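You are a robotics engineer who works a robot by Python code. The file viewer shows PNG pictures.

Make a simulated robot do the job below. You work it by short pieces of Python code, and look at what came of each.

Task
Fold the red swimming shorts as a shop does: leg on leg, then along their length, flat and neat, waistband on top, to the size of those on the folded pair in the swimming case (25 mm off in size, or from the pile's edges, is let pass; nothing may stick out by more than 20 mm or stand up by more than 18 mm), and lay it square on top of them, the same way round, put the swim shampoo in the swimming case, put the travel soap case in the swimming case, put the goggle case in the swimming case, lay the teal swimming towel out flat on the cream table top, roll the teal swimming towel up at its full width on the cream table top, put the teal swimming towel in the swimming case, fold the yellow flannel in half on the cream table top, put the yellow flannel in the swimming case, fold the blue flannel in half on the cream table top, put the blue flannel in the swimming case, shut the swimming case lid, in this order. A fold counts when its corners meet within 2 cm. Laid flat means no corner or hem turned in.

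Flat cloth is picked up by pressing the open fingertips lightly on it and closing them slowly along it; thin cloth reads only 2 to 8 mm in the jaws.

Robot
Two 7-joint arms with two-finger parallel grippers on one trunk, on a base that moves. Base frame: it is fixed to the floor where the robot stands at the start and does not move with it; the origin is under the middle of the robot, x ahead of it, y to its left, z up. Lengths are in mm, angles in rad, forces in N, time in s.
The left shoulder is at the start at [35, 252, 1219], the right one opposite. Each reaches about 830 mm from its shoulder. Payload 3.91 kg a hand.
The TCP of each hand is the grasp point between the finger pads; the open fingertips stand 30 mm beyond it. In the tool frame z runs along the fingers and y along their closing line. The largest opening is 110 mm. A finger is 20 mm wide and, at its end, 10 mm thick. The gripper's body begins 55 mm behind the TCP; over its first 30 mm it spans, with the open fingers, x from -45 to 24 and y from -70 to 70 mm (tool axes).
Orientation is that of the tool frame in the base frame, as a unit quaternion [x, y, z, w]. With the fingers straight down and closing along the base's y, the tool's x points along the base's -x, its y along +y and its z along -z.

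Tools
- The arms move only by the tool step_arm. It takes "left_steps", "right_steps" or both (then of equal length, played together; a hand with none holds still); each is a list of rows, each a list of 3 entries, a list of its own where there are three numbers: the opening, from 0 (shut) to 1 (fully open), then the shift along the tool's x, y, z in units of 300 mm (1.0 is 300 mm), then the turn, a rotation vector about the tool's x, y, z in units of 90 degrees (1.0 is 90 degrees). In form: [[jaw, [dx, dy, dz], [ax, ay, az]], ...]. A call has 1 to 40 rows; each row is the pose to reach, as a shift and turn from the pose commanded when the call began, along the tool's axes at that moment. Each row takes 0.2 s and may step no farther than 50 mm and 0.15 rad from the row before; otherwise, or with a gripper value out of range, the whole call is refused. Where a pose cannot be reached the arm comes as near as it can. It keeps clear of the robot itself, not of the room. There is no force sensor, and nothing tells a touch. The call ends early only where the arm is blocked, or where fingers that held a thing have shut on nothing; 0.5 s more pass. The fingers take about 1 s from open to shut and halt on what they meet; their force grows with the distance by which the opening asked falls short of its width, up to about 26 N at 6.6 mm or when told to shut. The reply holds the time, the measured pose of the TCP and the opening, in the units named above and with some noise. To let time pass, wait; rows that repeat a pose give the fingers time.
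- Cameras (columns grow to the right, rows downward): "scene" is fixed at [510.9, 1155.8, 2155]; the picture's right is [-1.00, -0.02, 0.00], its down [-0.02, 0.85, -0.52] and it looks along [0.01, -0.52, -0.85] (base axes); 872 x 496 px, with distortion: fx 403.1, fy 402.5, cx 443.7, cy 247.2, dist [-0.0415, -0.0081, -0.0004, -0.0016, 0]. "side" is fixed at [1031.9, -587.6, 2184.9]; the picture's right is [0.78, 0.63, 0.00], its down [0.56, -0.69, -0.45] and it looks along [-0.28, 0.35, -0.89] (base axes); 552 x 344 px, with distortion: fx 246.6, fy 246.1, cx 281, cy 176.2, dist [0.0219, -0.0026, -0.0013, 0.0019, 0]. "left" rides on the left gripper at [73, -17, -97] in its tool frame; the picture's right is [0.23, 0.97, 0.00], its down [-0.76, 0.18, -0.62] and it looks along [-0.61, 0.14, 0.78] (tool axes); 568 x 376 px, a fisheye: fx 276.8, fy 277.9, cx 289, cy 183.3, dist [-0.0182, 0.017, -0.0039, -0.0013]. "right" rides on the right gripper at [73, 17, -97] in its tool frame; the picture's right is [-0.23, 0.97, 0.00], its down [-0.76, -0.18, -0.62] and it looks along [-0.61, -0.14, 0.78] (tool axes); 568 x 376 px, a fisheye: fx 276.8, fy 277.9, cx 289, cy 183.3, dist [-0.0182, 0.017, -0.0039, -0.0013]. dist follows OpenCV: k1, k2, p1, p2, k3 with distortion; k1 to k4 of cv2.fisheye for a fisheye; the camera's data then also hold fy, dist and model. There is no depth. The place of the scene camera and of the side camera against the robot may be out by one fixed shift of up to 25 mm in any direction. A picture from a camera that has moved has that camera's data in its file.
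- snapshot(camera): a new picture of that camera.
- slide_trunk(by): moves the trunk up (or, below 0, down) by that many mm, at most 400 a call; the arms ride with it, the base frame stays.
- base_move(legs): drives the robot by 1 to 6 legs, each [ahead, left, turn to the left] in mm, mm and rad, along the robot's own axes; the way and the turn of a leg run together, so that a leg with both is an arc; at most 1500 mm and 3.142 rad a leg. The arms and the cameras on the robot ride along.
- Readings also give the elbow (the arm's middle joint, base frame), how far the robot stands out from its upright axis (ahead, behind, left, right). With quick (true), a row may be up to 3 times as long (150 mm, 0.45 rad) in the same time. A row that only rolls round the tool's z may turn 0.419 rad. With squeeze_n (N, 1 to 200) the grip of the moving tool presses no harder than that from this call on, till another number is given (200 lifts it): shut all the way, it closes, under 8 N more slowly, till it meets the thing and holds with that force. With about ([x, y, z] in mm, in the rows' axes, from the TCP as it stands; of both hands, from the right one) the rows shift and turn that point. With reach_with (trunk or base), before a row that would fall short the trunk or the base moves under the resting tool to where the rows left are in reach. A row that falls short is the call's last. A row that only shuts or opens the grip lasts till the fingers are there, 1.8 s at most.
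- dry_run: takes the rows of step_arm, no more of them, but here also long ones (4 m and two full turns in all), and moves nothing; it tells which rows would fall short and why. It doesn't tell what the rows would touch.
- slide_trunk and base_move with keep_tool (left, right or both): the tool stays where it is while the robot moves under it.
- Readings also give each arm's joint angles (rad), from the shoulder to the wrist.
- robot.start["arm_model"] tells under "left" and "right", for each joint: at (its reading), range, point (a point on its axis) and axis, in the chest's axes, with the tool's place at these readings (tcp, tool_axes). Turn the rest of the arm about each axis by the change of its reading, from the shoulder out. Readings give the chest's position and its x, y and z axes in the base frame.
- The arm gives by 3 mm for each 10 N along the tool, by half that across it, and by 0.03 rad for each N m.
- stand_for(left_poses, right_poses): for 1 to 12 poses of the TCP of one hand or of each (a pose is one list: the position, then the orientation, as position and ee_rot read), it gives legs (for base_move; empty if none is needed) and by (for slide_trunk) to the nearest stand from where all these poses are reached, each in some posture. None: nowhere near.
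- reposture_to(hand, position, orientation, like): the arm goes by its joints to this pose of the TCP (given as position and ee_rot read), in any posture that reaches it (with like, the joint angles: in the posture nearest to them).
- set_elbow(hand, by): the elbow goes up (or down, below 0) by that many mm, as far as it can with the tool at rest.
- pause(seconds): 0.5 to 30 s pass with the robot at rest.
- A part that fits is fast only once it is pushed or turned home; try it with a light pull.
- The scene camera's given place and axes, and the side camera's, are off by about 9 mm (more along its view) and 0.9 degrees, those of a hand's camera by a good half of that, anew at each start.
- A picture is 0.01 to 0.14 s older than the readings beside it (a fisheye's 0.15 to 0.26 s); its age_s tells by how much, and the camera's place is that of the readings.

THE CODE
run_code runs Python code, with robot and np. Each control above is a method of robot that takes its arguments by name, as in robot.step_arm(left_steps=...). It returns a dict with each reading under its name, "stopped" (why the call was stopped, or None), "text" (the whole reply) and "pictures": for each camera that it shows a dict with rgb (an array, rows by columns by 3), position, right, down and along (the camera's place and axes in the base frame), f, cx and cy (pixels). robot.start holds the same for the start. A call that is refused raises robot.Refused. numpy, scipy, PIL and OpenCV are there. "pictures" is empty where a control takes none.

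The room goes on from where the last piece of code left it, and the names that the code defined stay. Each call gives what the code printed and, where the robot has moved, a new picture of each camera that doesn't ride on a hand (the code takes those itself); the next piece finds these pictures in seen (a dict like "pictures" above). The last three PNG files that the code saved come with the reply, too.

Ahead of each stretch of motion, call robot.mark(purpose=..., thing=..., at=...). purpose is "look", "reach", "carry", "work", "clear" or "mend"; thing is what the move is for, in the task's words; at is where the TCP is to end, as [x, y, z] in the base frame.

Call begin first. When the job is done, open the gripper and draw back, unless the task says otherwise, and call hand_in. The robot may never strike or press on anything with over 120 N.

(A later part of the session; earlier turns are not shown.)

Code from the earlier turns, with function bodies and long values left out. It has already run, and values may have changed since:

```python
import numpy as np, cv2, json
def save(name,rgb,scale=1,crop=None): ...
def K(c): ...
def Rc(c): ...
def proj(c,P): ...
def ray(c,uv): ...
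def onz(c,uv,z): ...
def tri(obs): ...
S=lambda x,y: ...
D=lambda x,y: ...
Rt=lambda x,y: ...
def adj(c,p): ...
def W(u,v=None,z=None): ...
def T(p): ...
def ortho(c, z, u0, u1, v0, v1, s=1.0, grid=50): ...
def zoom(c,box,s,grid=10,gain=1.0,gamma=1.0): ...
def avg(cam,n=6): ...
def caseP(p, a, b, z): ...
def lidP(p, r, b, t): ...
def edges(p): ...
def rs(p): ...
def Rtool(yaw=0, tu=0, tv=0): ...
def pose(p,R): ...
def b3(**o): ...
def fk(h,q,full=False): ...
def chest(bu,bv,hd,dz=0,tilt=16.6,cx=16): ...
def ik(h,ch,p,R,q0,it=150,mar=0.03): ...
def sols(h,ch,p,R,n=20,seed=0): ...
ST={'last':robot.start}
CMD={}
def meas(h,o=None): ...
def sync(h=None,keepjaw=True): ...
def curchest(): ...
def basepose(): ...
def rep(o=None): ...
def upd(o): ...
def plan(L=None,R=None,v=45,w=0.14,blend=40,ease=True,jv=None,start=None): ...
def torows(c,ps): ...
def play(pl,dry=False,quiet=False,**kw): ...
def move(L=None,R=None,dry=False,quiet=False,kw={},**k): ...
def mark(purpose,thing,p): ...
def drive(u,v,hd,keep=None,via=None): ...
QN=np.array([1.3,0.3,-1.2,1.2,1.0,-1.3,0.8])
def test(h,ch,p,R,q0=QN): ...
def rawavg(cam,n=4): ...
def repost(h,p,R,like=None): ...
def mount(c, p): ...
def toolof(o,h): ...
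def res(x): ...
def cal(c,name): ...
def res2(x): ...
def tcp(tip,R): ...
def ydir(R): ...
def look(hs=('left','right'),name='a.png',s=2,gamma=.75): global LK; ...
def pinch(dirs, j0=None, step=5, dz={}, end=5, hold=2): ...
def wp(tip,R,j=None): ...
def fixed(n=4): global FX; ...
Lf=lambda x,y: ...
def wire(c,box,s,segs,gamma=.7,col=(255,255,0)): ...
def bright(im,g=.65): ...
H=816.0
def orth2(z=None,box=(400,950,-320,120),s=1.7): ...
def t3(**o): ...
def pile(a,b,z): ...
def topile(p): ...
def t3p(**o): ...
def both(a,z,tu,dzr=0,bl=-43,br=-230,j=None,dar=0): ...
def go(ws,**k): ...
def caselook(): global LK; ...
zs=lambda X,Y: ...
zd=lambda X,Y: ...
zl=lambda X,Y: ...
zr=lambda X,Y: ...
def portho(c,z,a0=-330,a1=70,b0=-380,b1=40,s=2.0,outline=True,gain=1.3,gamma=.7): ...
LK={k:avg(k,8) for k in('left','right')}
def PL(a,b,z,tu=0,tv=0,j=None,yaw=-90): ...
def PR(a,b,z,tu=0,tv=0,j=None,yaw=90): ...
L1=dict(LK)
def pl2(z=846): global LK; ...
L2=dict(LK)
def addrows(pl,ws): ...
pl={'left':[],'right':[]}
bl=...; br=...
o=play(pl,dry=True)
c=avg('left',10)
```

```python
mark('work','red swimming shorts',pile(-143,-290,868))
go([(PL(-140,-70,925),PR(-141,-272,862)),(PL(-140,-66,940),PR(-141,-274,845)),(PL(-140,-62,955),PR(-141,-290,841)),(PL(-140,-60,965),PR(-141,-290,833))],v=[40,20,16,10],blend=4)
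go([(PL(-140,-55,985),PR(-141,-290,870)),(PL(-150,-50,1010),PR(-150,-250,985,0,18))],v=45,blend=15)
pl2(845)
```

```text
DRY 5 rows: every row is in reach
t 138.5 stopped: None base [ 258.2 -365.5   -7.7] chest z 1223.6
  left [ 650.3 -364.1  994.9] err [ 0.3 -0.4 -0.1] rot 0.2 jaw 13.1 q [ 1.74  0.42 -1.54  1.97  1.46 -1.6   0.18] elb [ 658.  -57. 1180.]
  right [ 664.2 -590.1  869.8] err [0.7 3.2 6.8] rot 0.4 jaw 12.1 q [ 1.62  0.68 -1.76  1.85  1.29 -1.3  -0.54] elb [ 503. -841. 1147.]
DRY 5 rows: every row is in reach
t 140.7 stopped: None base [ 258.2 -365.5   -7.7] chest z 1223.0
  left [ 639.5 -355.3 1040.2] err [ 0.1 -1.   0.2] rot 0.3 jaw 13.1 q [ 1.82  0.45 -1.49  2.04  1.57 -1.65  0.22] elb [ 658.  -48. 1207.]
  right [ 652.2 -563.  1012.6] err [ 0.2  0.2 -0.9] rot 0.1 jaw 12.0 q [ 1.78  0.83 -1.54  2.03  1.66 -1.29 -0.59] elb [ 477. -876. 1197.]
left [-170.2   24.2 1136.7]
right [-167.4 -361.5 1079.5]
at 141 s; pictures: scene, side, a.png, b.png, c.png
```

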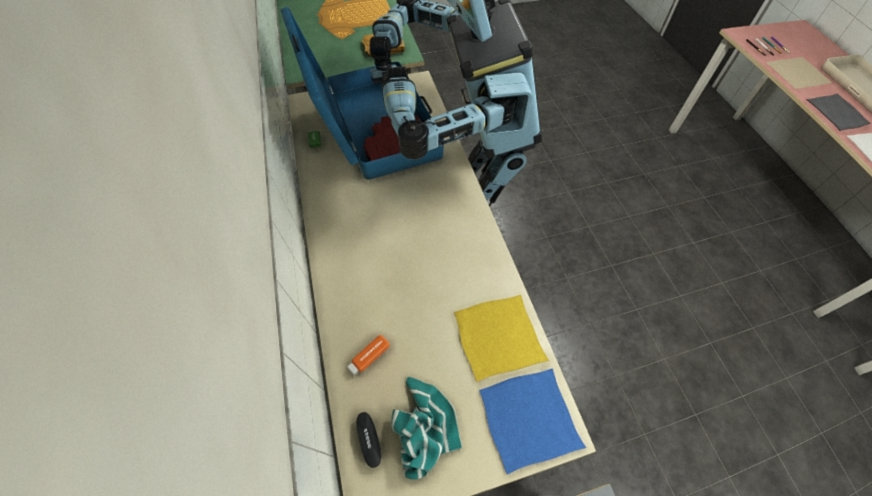

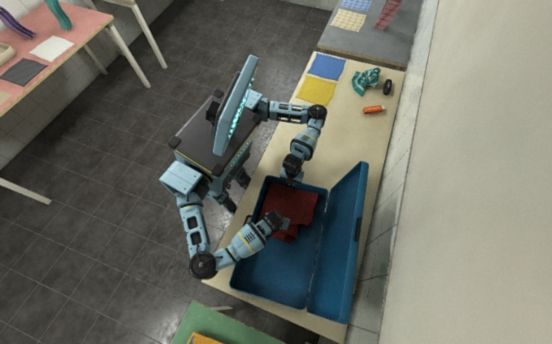

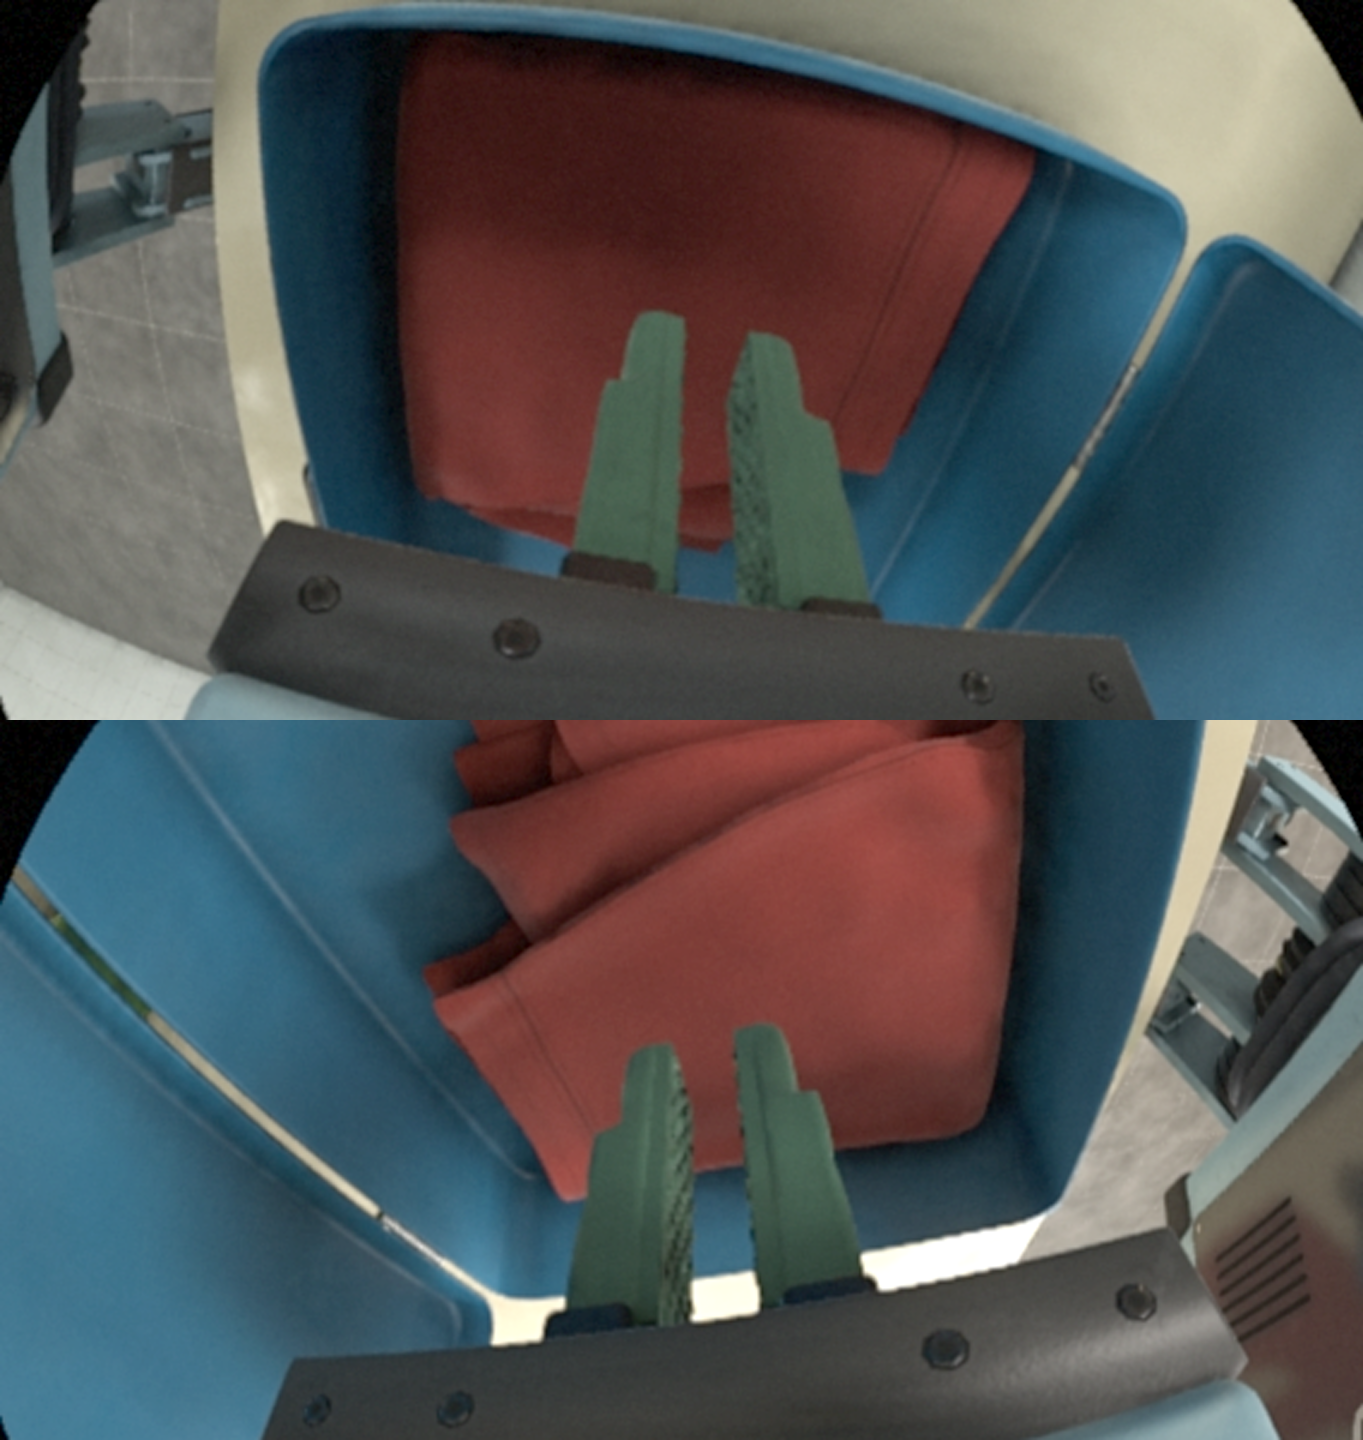

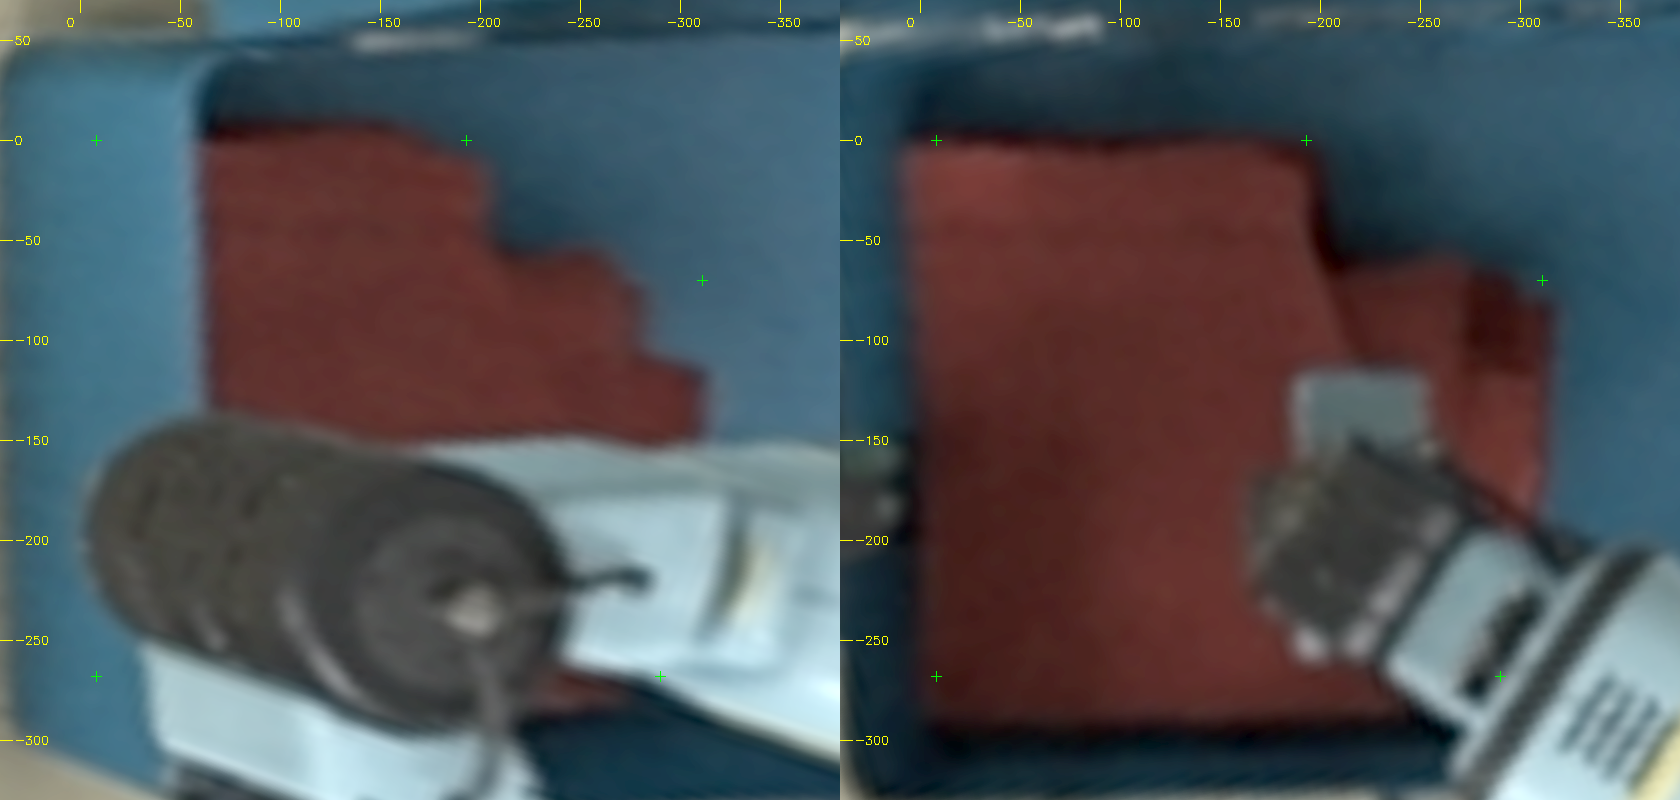

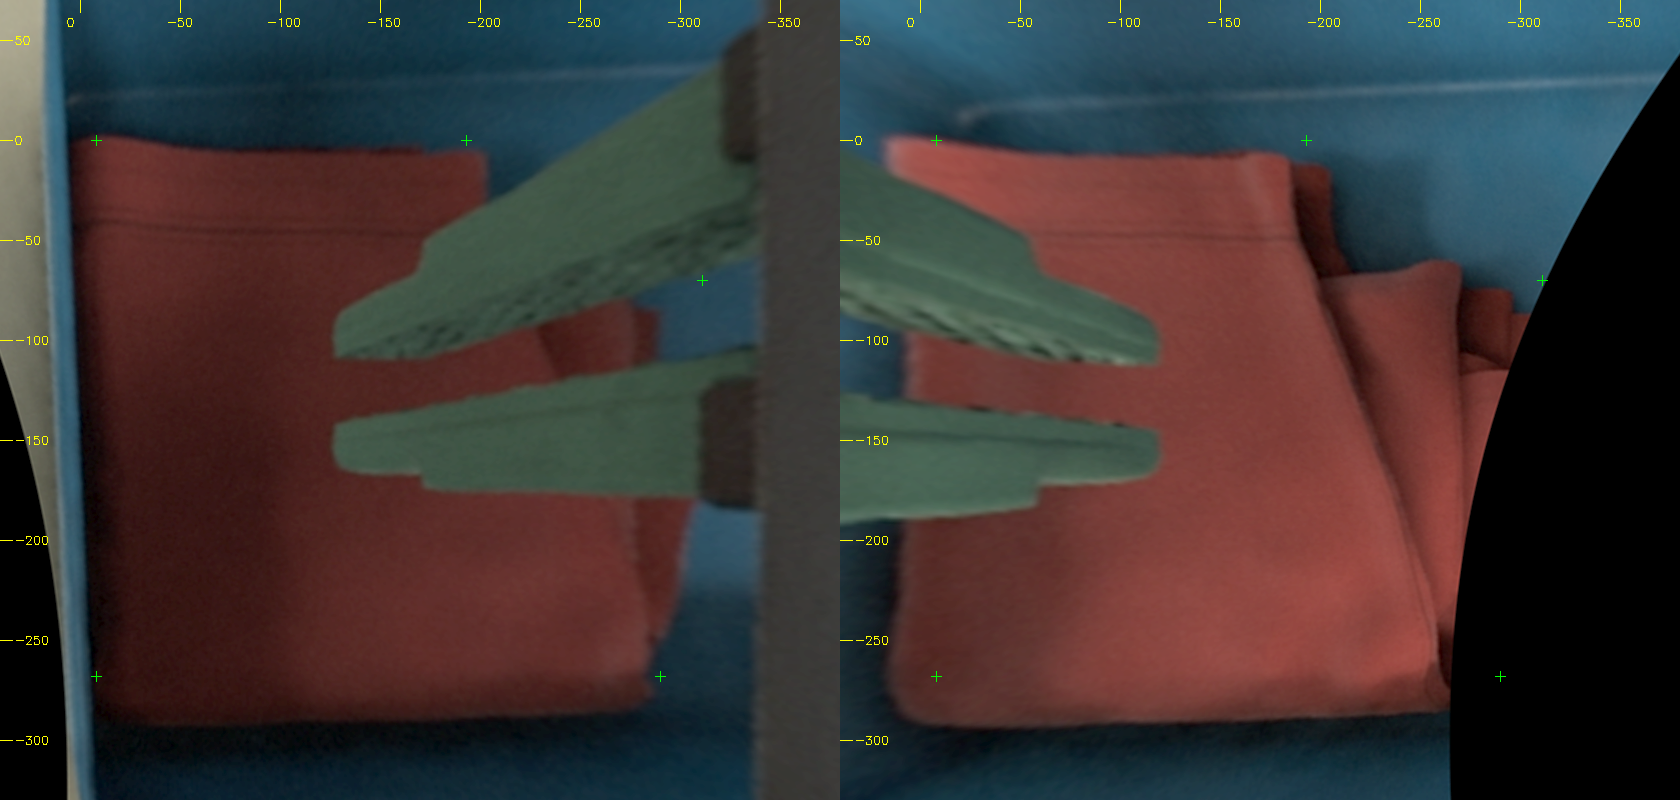

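```python
am=robot.start['arm_model']['left'];print(am)
print({k:v for k,v in ST['last'].items() if k not in('pictures','text')})
fixed(10)
save('a.png',zoom(FX['scene'],(270,0,400,190),7,grid=10,gamma=.8))
save('b.png',zoom(FX['scene'],(335,320,475,490),7,grid=10,gamma=.9))
save('c.png',zoom(FX['side'],(340,55,410,125),14,grid=10,gamma=.9))
```

```text
{'at': [0.59568, 2.39616, 0.32009, 1.91498, 2.58483, -1.79978, 0.47386], 'range': [[-1.15192, 2.96706], [-0.40143, 2.56563], [-2.56563, 2.56563], [0.03491, 2.51327], [-2.86234, 2.86234], [-2.00713, 2.00713], [-3.00197, 3.00197]], 'point': [[20.0, 182.0, 0.0], [20.0, 252.0, 0.0], [-21.2, 319.7, 60.7], [-97.2, 470.8, 223.7], [-26.8, 443.7, 293.5], [133.2, 350.5, 390.1], [148.7, 350.3, 337.3]], 'axis': [[0.0, -1.0, 0.0], [0.8278, 0.0, 0.5611], [0.4123, -0.6783, -0.6082], [0.6217, 0.6975, -0.3565], [-0.7661, 0.4464, -0.4625], [-0.4414, -0.8884, -0.1264], [-0.2812, 0.0032, 0.9596]], 'slides': [False, False, False, False, False, False, False], 'tcp': [186.6, 349.9, 207.8], 'tool_axes': [[-0.9596, 0.0032, -0.2812], [0.004, 1.0, -0.0021], [0.2812, -0.0032, -0.9596]]}
{'stopped': None, 'time': 140.7, 'left_position': [718.6, -137.3, 1040.2], 'left_ee_rot': [0.562, 0.827, 0.001, 0.0], 'left_opening': 13.1, 'left_joint angles': [1.822, 0.445, -1.485, 2.039, 1.566, -1.651, 0.218], 'left_elbow': [639.9, 160.1, 1206.6], 'right_position': [795.6, -330.6, 1012.6], 'right_ee_rot': [0.818, -0.554, -0.124, -0.095], 'right_opening': 12.0, 'right_joint angles': [1.778, 0.826, -1.541, 2.03, 1.66, -1.292, -0.588], 'right_elbow': [726.9, -682.9, 1197.0], 'trunk travel left (down, up)': [-473.0, 42.0], 'robot x, y, heading': [359.6, -266.3, 0.184], 'stands out': [480.0, 280.0, 430.0, 540.0], 'chest position': [379.8, -261.9, 1223.0], 'chest axes':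 [[0.9415, 0.1727, -0.2892], [-0.1804, 0.9836, 0.0], [0.2845, 0.0522, 0.9573]], 'arm_model': {'left': {'at': [0.59568, 2.39616, 0.32009, 1.91498, 2.58483, -1.79978, 0.47386], 'range': [[-1.15192, 2.96706], [-0.40143, 2.56563], [-2.56563, 2.56563], [0.03491, 2.51327], [-2.86234, 2.86234], [-2.00713, 2.00713], [-3.00197, 3.00197]], 'point': [[20.0, 182.0, 0.0], [20.0, 252.0, 0.0], [-21.2, 319.7, 60.7], [-97.2, 470.8, 223.7], [-26.8, 443.7, 293.5], [133.2, 350.5, 390.1], [148.7, 350.3, 337.3]], 'axis': [[0.0, -1.0, 0.0], [0.8278, 0.0, 0.5611], [0.4123, -0.6783, -0.6082], [0.6217, 0.6975, -0.3565], [-0.7661, 0.4464, -0.4625], [-0.4414, -0.8884, -0.1264], [-0.2812, 0.0032, 0.9596]], 'slides': [False, False, False, False, False, False, False], 'tcp': [186.6, 349.9, 207.8], 'tool_axes': [[-0.9596, 0.0032, -0.2812], [0.004, 1.0, -0.0021], [0.2812, -0.0032, -0.9596]]}, 'right': {'at': [2.73947, 0.06248, -1.47917, 1.34687, -0.70878, 1.85145, -1.68512], 'range': [[-1.15192, 2.96706], [-0.40143, 2.56563], [-2.56563, 2.56563], [0.03491, 2.51327], [-2.86234, 2.86234], [-2.00713, 2.00713], [-3.00197, 3.00197]], 'point': [[20.0, -182.0, 0.0], [20.0, -252.0, 0.0], [59.0, -258.2, 91.7], [148.2, -243.0, 308.4], [162.8, -157.5, 363.7], [168.7, 42.0, 425.2], [184.1, 41.9, 372.4]], 'axis': [[0.0, -1.0, 0.0], [0.9202, 0.0, -0.3914], [0.3907, -0.0624, 0.9184], [-0.9186, -0.0914, 0.3845], [0.0283, 0.9552, 0.2947], [-0.954, 0.1139, -0.2774], [0.279, -0.0019, -0.9603]], 'slides': [False, False, False, False, False, False, False], 'tcp': [221.8, 41.7, 242.8], 'tool_axes': [[-0.9603, -0.0002, -0.279], [0.0003, 1.0, -0.0019], [0.279, -0.0019, -0.9603]]}}, "left joints allow a turn about the tool's z of": [3.142, -2.793], "right joints allow a turn about the tool's z of": [3.665, -2.269]}
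at 141 s; pictures: a.png, b.png, c.png
```

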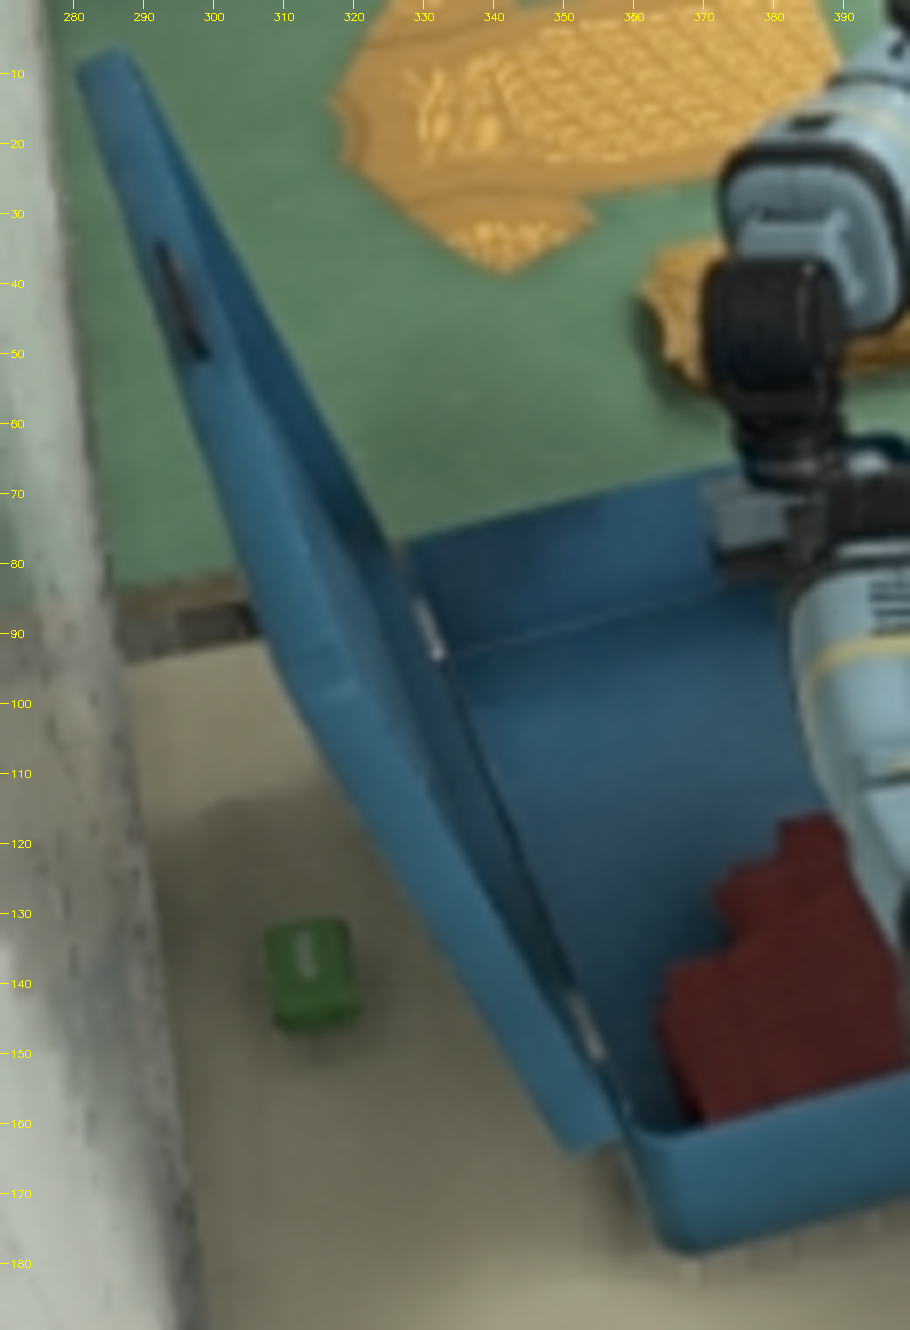

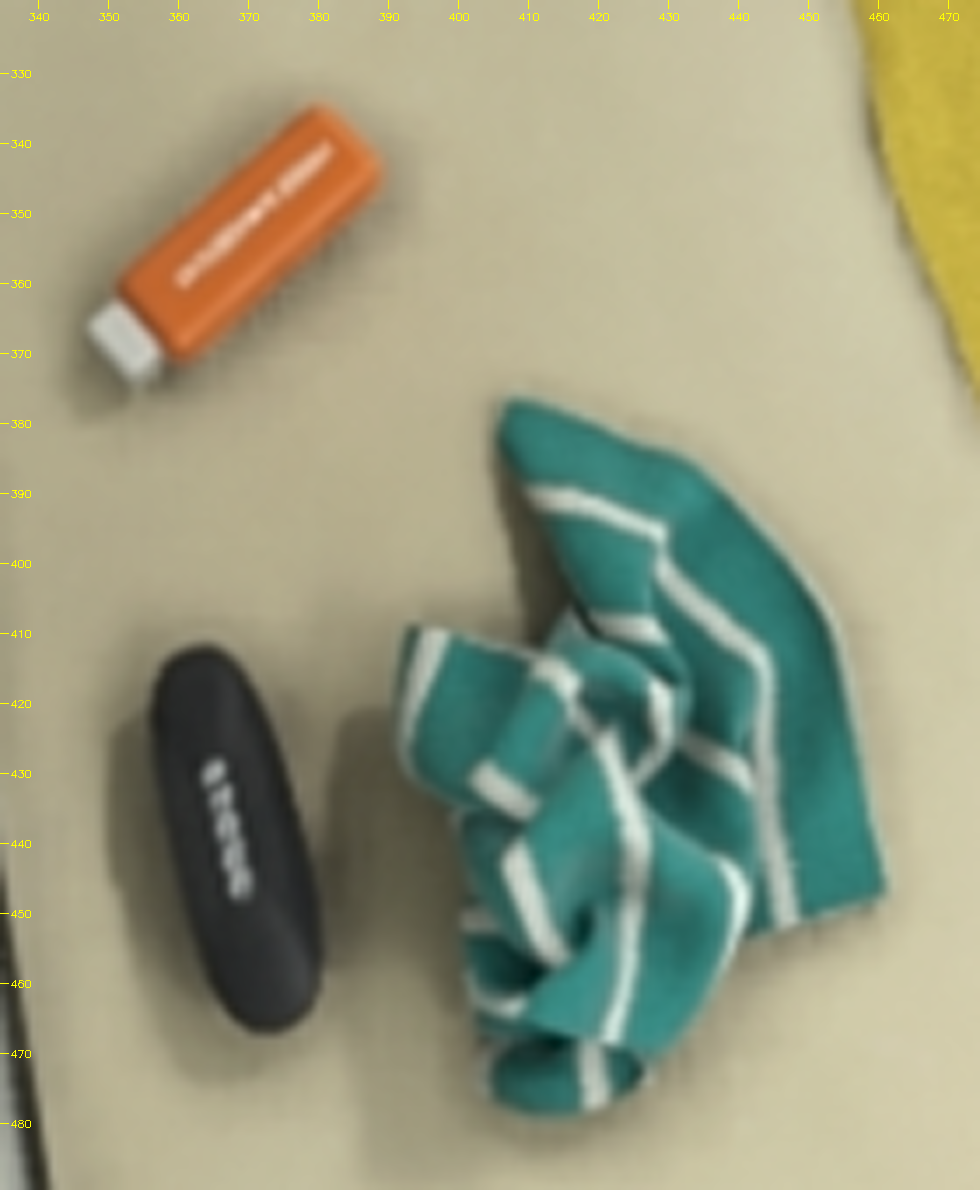

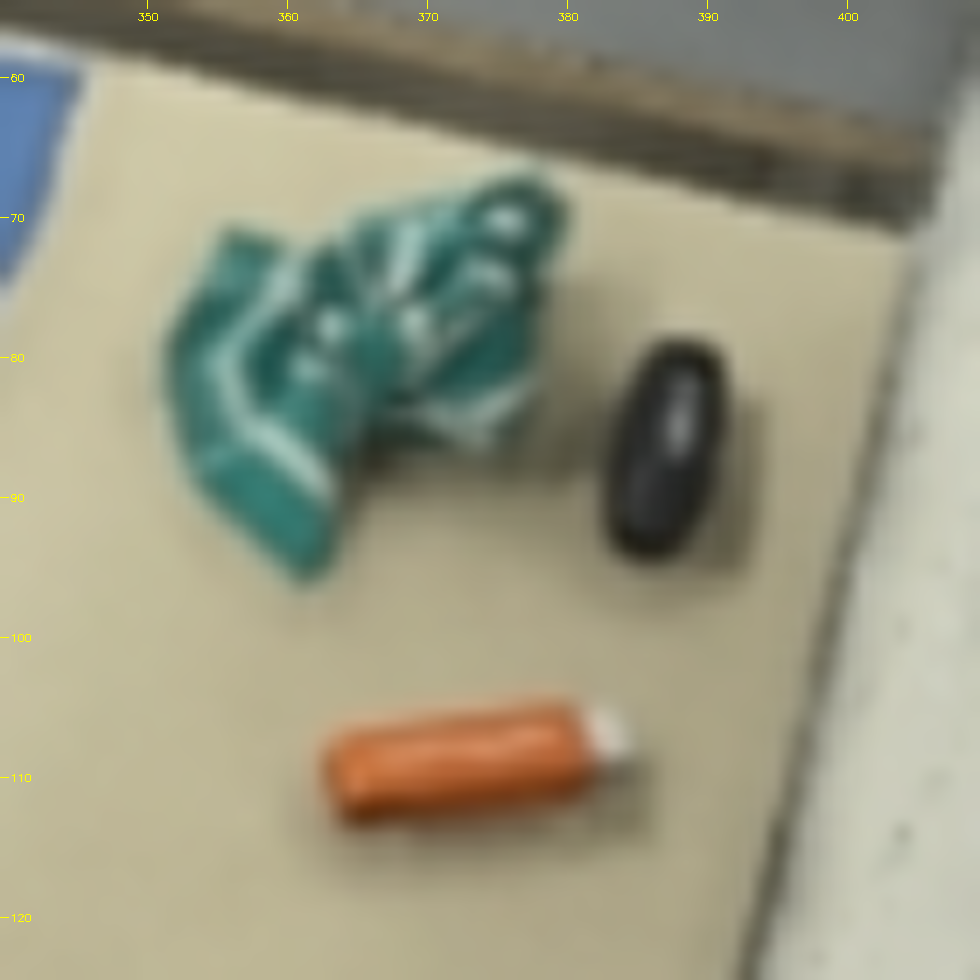

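```python
CC=dict(FX)
print('soap top',[np.round(onz(FX['scene'],uv,H+30)) for uv in[(307.5,131.5),(319,130.5),(321,142),(308.7,143.5)]])
print('soap bot',[np.round(onz(FX['scene'],uv,H)) for uv in[(309,147),(320.5,146)]])
print('shampoo',t3(scene=(351.5,368),side=(382.8,107)),t3(scene=(385,339),side=(363.3,110)))
print('goggle',t3(scene=(368,439),side=(387,86.5)))
save('a.png',bright(ortho(FX['scene'],H+30,800,1160,-700,-200,2.4,50)))
save('b.png',np.vstack([ortho(FX['scene'],H+20,700,1150,380,960,1.8,50),ortho(FX['side'],H+20,700,1150,380,960,1.8,50)]))
save('c.png',zoom(FX['side'],(285,150,385,335),6,grid=10,gamma=.7))
```

```text
soap top [array([[1172., -257.,  846.]]), array([[1120., -265.,  846.]]), array([[1097., -192.,  846.]]), array([[1150., -181.,  846.]])]
soap bot [array([[1159., -189.,  816.]]), array([[1107., -197.,  816.]])]
shampoo (array([1016.5 ,  509.57,  837.04]), [1.2, 0.6]) (array([894.48, 442.48, 830.64]), [0.8, 0.4])
goggle (array([1008.82,  729.43,  827.35]), [0.9, 0.4])
at 141 s; pictures: a.png, b.png, c.png
```

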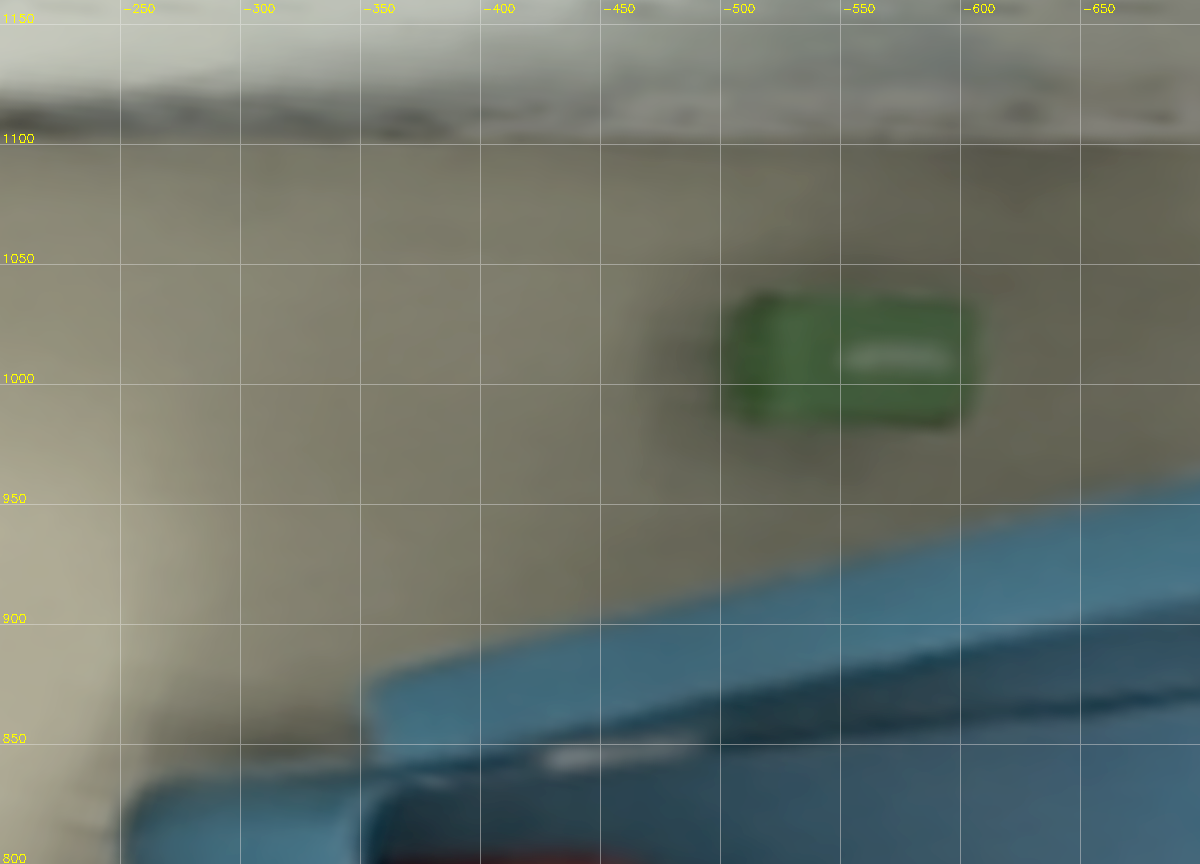

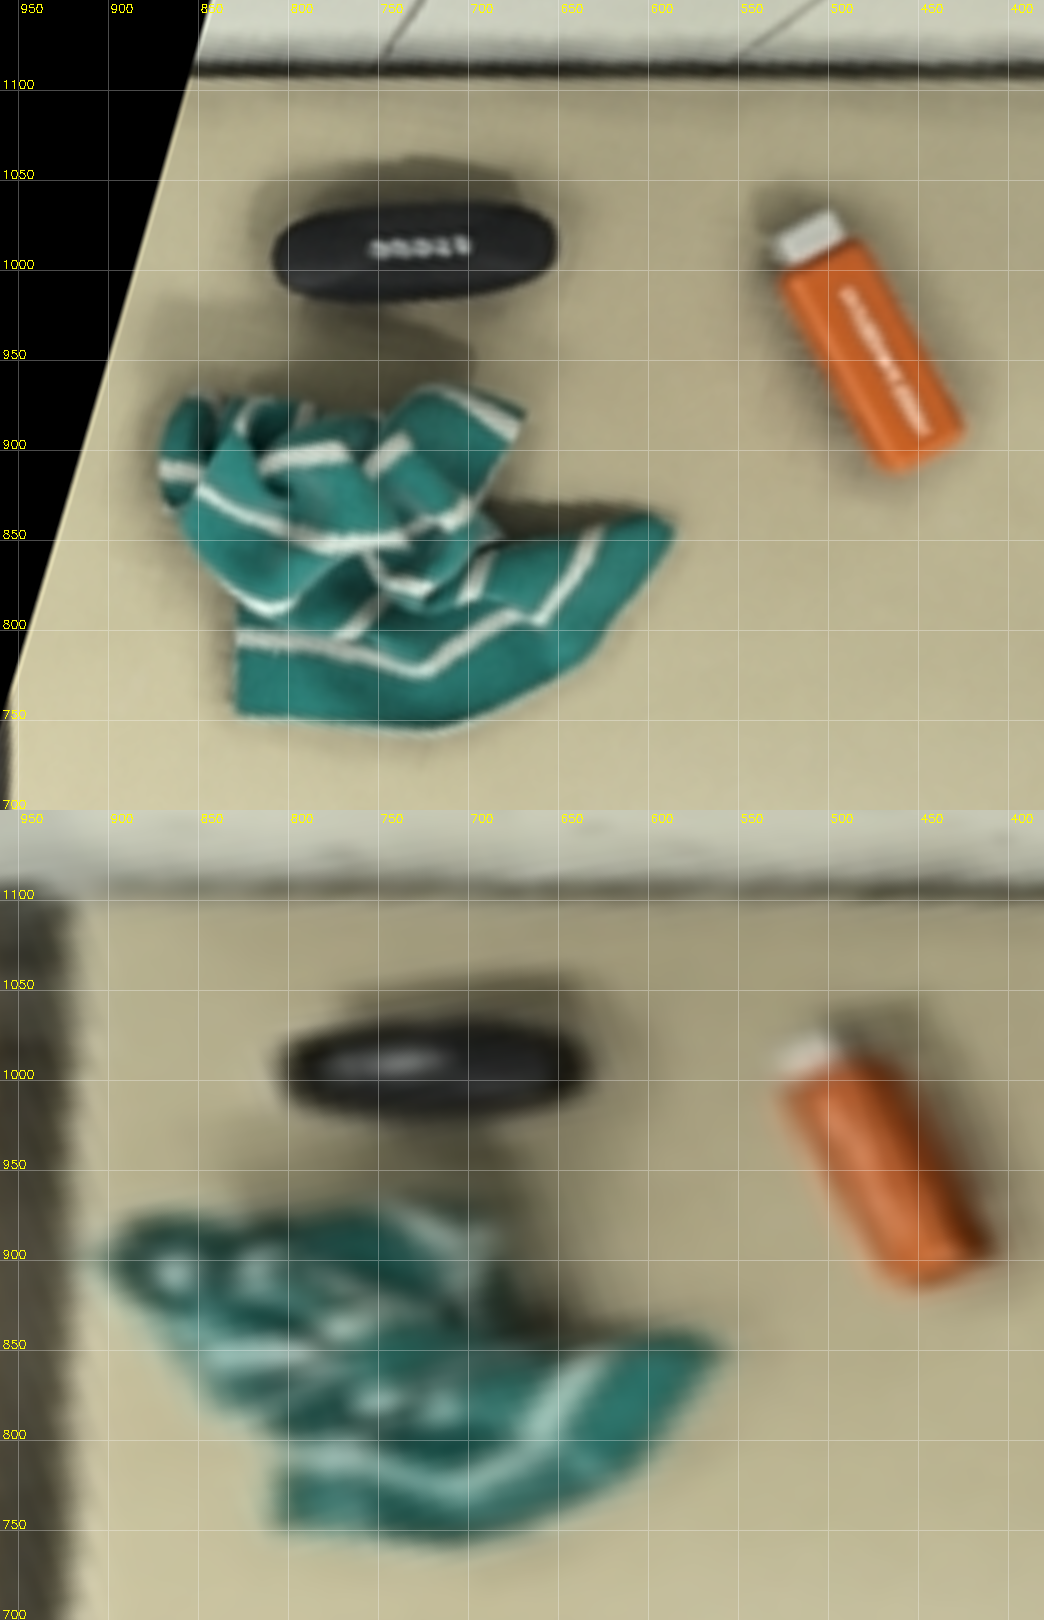

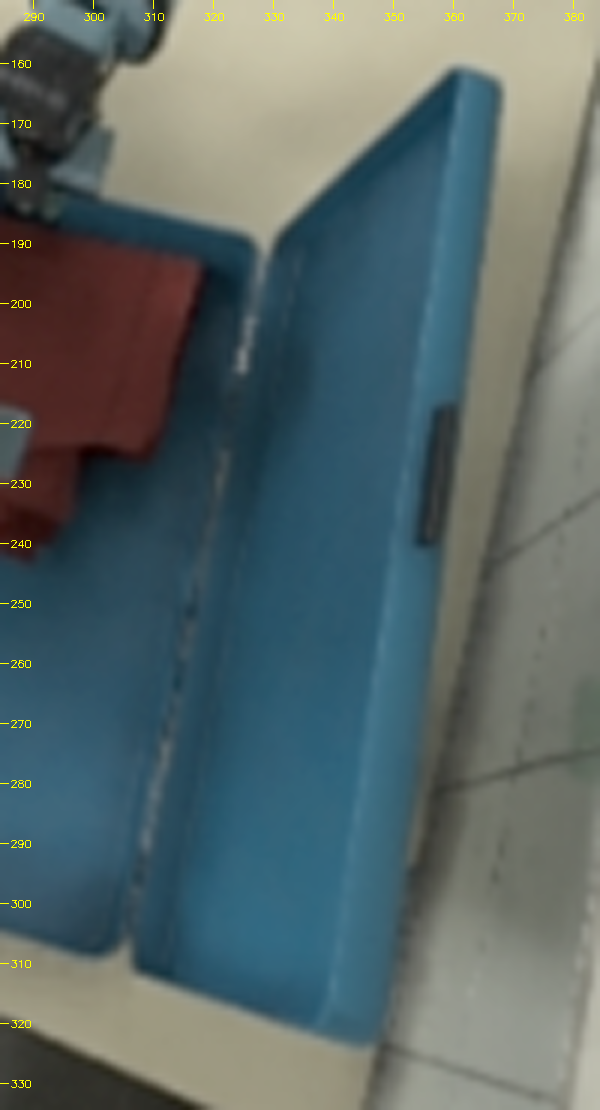

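```python
import time
bp=basepose();hd=np.radians(bp[2])
def rob(x,y,z): return np.array([bp[0]+x*np.cos(hd)-y*np.sin(hd),bp[1]+x*np.sin(hd)+y*np.cos(hd),z])
Rh=Rtool(bp[2],90*np.cos(hd),90*np.sin(hd))
def q_(x,z,y=252):
    o=robot.dry_run(left_steps=torows(CMD['left'],[(rob(x,y,z),Rh,13)]));return o['text']
t0=time.time()
for z in(1100,950,800):
    for x in(800,860,920,1000):
        print(z,x,q_(x,z)[:420].replace('\n',' '))
print(time.time()-t0)
```

```text
1100 800 every row is in reach
1100 860 every row is in reach
1100 920 left hand would fall short: row 1 (row 1: the arm is stretched; short by 62.0 mm and 0.209 rad; no clear posture reaches the last pose from here; it does with the base 100.0 mm ahead and 0.0 to the left and the trunk moved by -150.0; with reach_with the robot looks for a place from which the rows are in reach)
1100 1000 left hand would fall short: row 1 (row 1: the arm is stretched; short by 153.0 mm and 0.454 rad; no clear posture reaches the last pose from here; it does with the base 200.0 mm ahead and 0.0 to the left; with reach_with the robot looks for a place from which the rows are in reach)
950 800 every row is in reach
950 860 left hand would fall short: row 1 (row 1: the arm is stretched; short by 43.0 mm and 0.157 rad; the last pose is in reach with the trunk moved by -50.0 mm; with reach_with the robot looks for a place from which the rows are in reach)
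950 920 left hand would fall short: row 1 (row 1: the arm is stretched; short by 98.0 mm and 0.332 rad; the last pose is in reach with the trunk moved by -200.0 mm; with reach_with the robot looks for a place from which the rows are in reach)
950 1000 left hand would fall short: row 1 (row 1: the arm is stretched; short by 184.0 mm and 0.541 rad; no clear posture reaches the last pose from here; it does with the base 100.0 mm ahead and 0.0 to the left and the trunk moved by -300.0; with reach_with the robot looks for a place from which the rows are in reach)
800 800 left hand would fall short: row 1 (row 1: the arm is stretched; short by 56.0 mm and 0.209 rad; the last pose is in reach with the trunk moved by -150.0 mm; with reach_with the robot looks for a place from which the rows are in reach)
800 860 left hand would fall short: row 1 (row 1: the arm is stretched; short by 102.0 mm and 0.349 rad; the last pose is in reach with the trunk moved by -250.0 mm; with reach_with the robot looks for a place from which the rows are in reach)
800 920 left hand would fall short: row 1 (row 1: the arm is stretched; short by 155.0 mm and 0.489 rad; the last pose is in reach with the trunk moved by -400.0 mm; with reach_with the robot looks for a place from which the rows are in reach)
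800 1000 left hand would fall short: row 1 (row 1: the arm is stretched; short by 233.0 mm and 0.663 rad; no clear posture reaches the last pose from here; it does with the base 200.0 mm ahead and 0.0 to the left and the trunk moved by -150.0; with reach_with the robot looks for a place from which the rows are in reach)
3.8788084983825684
at 141 s; pictures: scene, side
```

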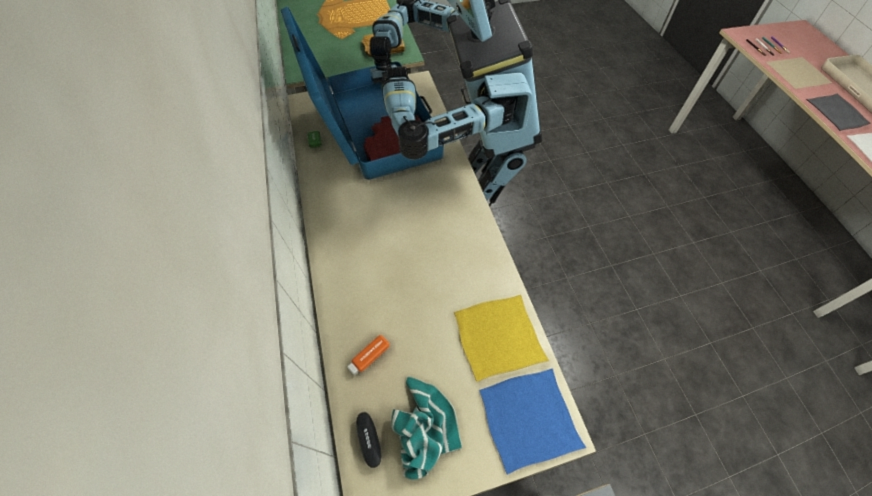

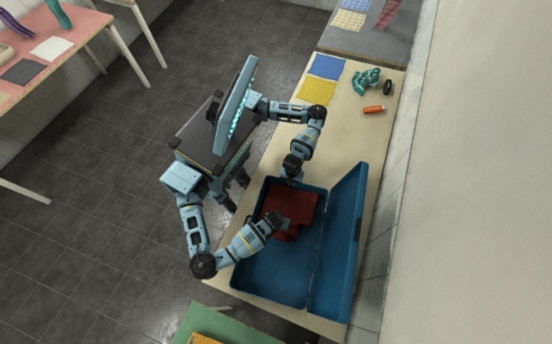

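```python
import re
for z in(1220,1150,1100,1050,1000,950,900,850,780):
    lo,hi=840,1000;last=None
    for i in range(5):
        m=(lo+hi)/2;t=q_(m,z)
        if 'every row' in t or 'last pose is in reach' in t: lo=m;last=re.findall(r'trunk moved by (-?[\d.]+)',t)
        else: hi=m
    print(z,lo,last)
```

```text
1220 895.0 ['-100.0']
1150 905.0 ['-100.0']
1100 915.0 ['-200.0']
1050 930.0 ['-300.0']
1000 945.0 ['-350.0']
950 960.0 ['-400.0']
900 975.0 ['-450.0']
850 980.0 ['-450.0']
780 990.0 ['-450.0']
at 141 s; pictures: scene, side
```

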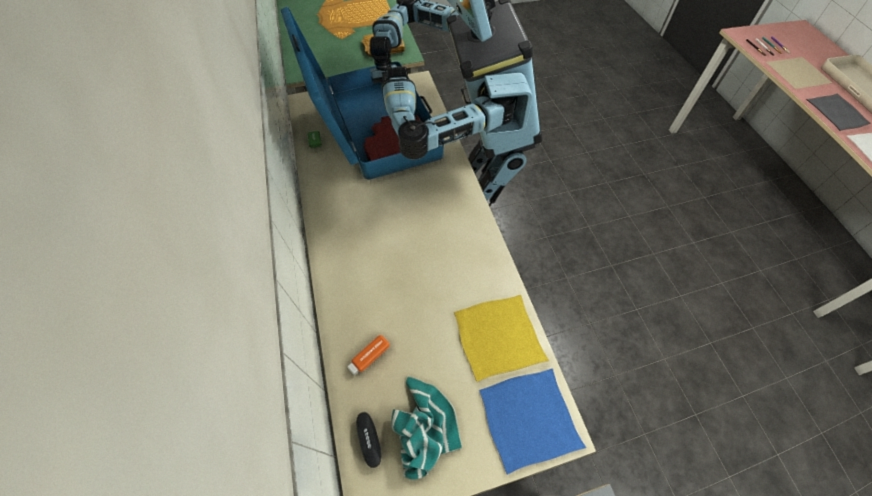

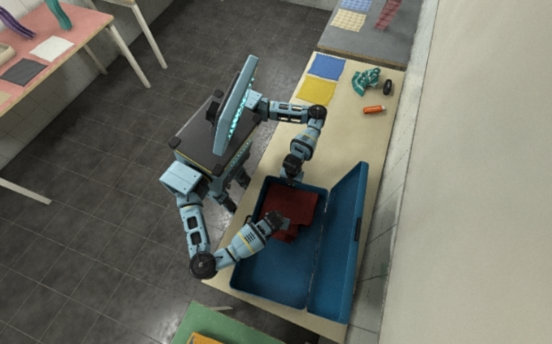

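```python
CY=5.5;CO=pile(42.5,21,0)
ca,sa=np.cos(np.radians(CY)),np.sin(np.radians(CY))
def case(x,y,z): return np.array([CO[0]+x*ca-y*sa,CO[1]+x*sa+y*ca,z])
def tocase(P):
    P=np.atleast_2d(P);d=P[:,:2]-CO[:2];return np.c_[d[:,0]*ca+d[:,1]*sa,-d[:,0]*sa+d[:,1]*ca,P[:,2]]
print(CO,case(0,-615,920),case(-366,0,920),case(-366,-615,920))
def boxd(Q,lo,hi):
    d=np.maximum(np.array(lo)-Q,Q-np.array(hi));return np.linalg.norm(np.maximum(d,0),axis=1)+np.minimum(d.max(1),0)
HX,HZ=4,920
def lidpt(r,y,n,th):
    t=np.radians(th);return case(HX-r*np.cos(t)+n*np.sin(t),y,HZ+r*np.sin(t)+n*np.cos(t))
def lidd(P,th):
    Q=tocase(P);t=np.radians(th);x=Q[:,0]-HX;z=Q[:,2]-HZ
    return boxd(np.c_[-x*np.cos(t)+z*np.sin(t),Q[:,1],x*np.sin(t)+z*np.cos(t)],[0,-615,0],[372,0,38])
def spheres(J,p,R,j=80):
    Rt_=np.stack([T(R[:,i]) for i in range(3)],1);S=[]
    for a,b,r in[(1,2,58),(2,3,55),(3,4,55),(4,5,55),(5,6,45)]:
        for f in np.linspace(0,1,5): S.append(np.r_[J[a]+(J[b]-J[a])*f,r-(10 if (a==4 and f>.7) else 0)])
    for x in(-33,12):
        for y in(-58,0,58):
            for z in(-67,-105): S.append(np.r_[p+Rt_@[x,y,z],15])
    S.append(np.r_[p+Rt_@[73,0,-105],30])
    return np.array(S)
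def clear(J,p,R,th):
    S=spheres(J,p,R);P=S[:,:3]
    return dict(lid=(lidd(P,th)-S[:,3]).min(),wall=(1113-P[:,0]-S[:,3]).min(),case=(boxd(tocase(P),[-366,-615,800],[0,0,920])-S[:,3]).min(),table=(P[:,2]-S[:,3]-H).min()+15)
def wireall(c,pts,col=(255,255,0)):
    pass
# check the lid model against the pictures
ims=[]
for cam,box,s in(('scene',(270,0,450,190),5),('side',(235,150,385,340),5)):
    im=zoom(FX[cam],box,s,grid=0,gamma=.7)
    for P in [lidpt(r,y,n,102.5) for r in(0,372) for y in(0,-615) for n in(0,38)]+[case(x,y,z) for x in(0,-366) for y in(0,-615) for z in(816,920)]:
        uv=proj(FX[cam],W(P)[None])[0];cv2.circle(im,(int((uv[0]-box[0]+.5)*s),int((uv[1]-box[1]+.5)*s)),3,(255,255,0),-1)
    ims.append(im)
save('a.png',np.hstack(ims))
import itertools
rng=np.random.default_rng(0);qL=np.array(ST['last']['left_joint angles'])
res=[]
t0=time.time()
for hd_,bv,tv,tu in itertools.product((-30,-50,-70),(-600,-500,-400,-300,-200),(0,-25,-45,-60),(0,15,30)):
    h=np.radians(hd_);bu=348-(11*np.cos(h)+150*abs(np.sin(h)));bu=min(bu,290)
    ch=chest(bu,bv,hd_);R=Rtool(-90,tu,tv);p=tcp([1008,-565,826],R)
    sh=T(ch[0]+ch[1]@[20,252,0]);wr=p-190*T(R[:,2])
    if np.linalg.norm(sh-wr)>625: continue
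    for q0 in(QN,qL):
        q,e,J=ik('left',ch,p,R,q0,60)
        if e<2: res.append((hd_,bu,bv,tv,tu,q,J,p,R))
print(len(res),time.time()-t0)
for th in(102.5,80,70,60,50,40,30):
    sc=[(min(clear(J,p,R,th).values()),i) for i,(hd_,bu,bv,tv,tu,q,J,p,R) in enumerate(res)];sc.sort(reverse=True)
    for s_,i in sc[:3]: print(th,round(s_),res[i][:5],res[i][5].round(2),res[i][6][3].round())
```

```text
[ 827.1  -271.37    0.  ] [ 886.04 -883.54  920.  ] [ 462.78 -306.45  920.  ] [ 521.73 -918.62  920.  ]
189 0.8788204193115234
102.5 -49 (-70, np.float64(203.28388530553138), -600, -45, 0) [ 2.94  2.1  -2.47  0.73  2.   -1.29 -1.67] [ 714. -397. 1074.]
102.5 -50 (-30, np.float64(263.47372055837116), -600, -25, 30) [ 1.42  0.98 -1.59  1.36  1.07 -0.5  -0.39] [ 714. -269. 1128.]
102.5 -50 (-70, np.float64(203.28388530553138), -600, -25, 30) [ 1.47  1.87 -2.11  1.52  0.05 -0.02  0.91] [ 734. -367. 1232.]
80 -45 (-70, np.float64(203.28388530553138), -200, -45, 15) [ 1.09  0.98 -0.98  0.73  1.93 -0.5  -1.09] [ 753. -208. 1086.]
80 -47 (-70, np.float64(203.28388530553138), -300, -45, 15) [ 0.99  1.29 -1.24  1.05  2.48 -0.32 -1.36] [ 774. -220. 1134.]
80 -47 (-70, np.float64(203.28388530553138), -200, -45, 15) [ 1.19  1.   -1.24  0.73  2.17 -0.44 -1.17] [ 758. -211. 1101.]
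70 -28 (-70, np.float64(203.28388530553138), -300, -45, 15) [ 0.99  1.29 -1.24  1.05  2.48 -0.32 -1.36] [ 774. -220. 1134.]
70 -30 (-70, np.float64(203.28388530553138), -300, -45, 15) [ 0.81  1.26 -0.95  1.05  2.24 -0.37 -1.22] [ 769. -213. 1119.]
70 -32 (-70, np.float64(203.28388530553138), -300, -45, 30) [ 1.    1.33 -1.36  1.25 -0.16 -0.11  1.24] [ 775. -210. 1141.]
60 -4 (-70, np.float64(203.28388530553138), -300, -45, 15) [ 0.99  1.29 -1.24  1.05  2.48 -0.32 -1.36] [ 774. -220. 1134.]
60 -9 (-70, np.float64(203.28388530553138), -300, -45, 15) [ 0.81  1.26 -0.95  1.05  2.24 -0.37 -1.22] [ 769. -213. 1119.]
60 -12 (-70, np.float64(203.28388530553138), -300, -60, 15) [ 1.09  1.25 -1.58  0.93  0.62  0.5   0.7 ] [ 773. -231. 1127.]
50 12 (-70, np.float64(203.28388530553138), -300, -45, 15) [ 0.81  1.26 -0.95  1.05  2.24 -0.37 -1.22] [ 769. -213. 1119.]
50 7 (-70, np.float64(203.28388530553138), -300, -45, 15) [ 0.99  1.29 -1.24  1.05  2.48 -0.32 -1.36] [ 774. -220. 1134.]
50 -1 (-70, np.float64(203.28388530553138), -200, -25, 30) [ 1.43  0.99 -1.61  0.93  1.06 -0.56 -0.02] [ 762. -236. 1131.]
40 18 (-70, np.float64(203.28388530553138), -200, -45, 15) [ 1.19  1.   -1.24  0.73  2.17 -0.44 -1.17] [ 758. -211. 1101.]
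40 14 (-70, np.float64(203.28388530553138), -300, -45, 15) [ 0.81  1.26 -0.95  1.05  2.24 -0.37 -1.22] [ 769. -213. 1119.]
40 12 (-70, np.float64(203.28388530553138), -300, -45, 15) [ 0.99  1.29 -1.24  1.05  2.48 -0.32 -1.36] [ 774. -220. 1134.]
30 33 (-70, np.float64(203.28388530553138), -300, -45, 15) [ 0.99  1.29 -1.24  1.05  2.48 -0.32 -1.36] [ 774. -220. 1134.]
30 30 (-70, np.float64(203.28388530553138), -600, -45, 15) [ 0.53  1.66 -1.62  1.1   0.93  0.83  0.47] [ 766. -432. 1216.]
30 28 (-70, np.float64(203.28388530553138), -300, -45, 15) [ 0.81  1.26 -0.95  1.05  2.24 -0.37 -1.22] [ 769. -213. 1119.]
at 141 s; pictures: a.png
```

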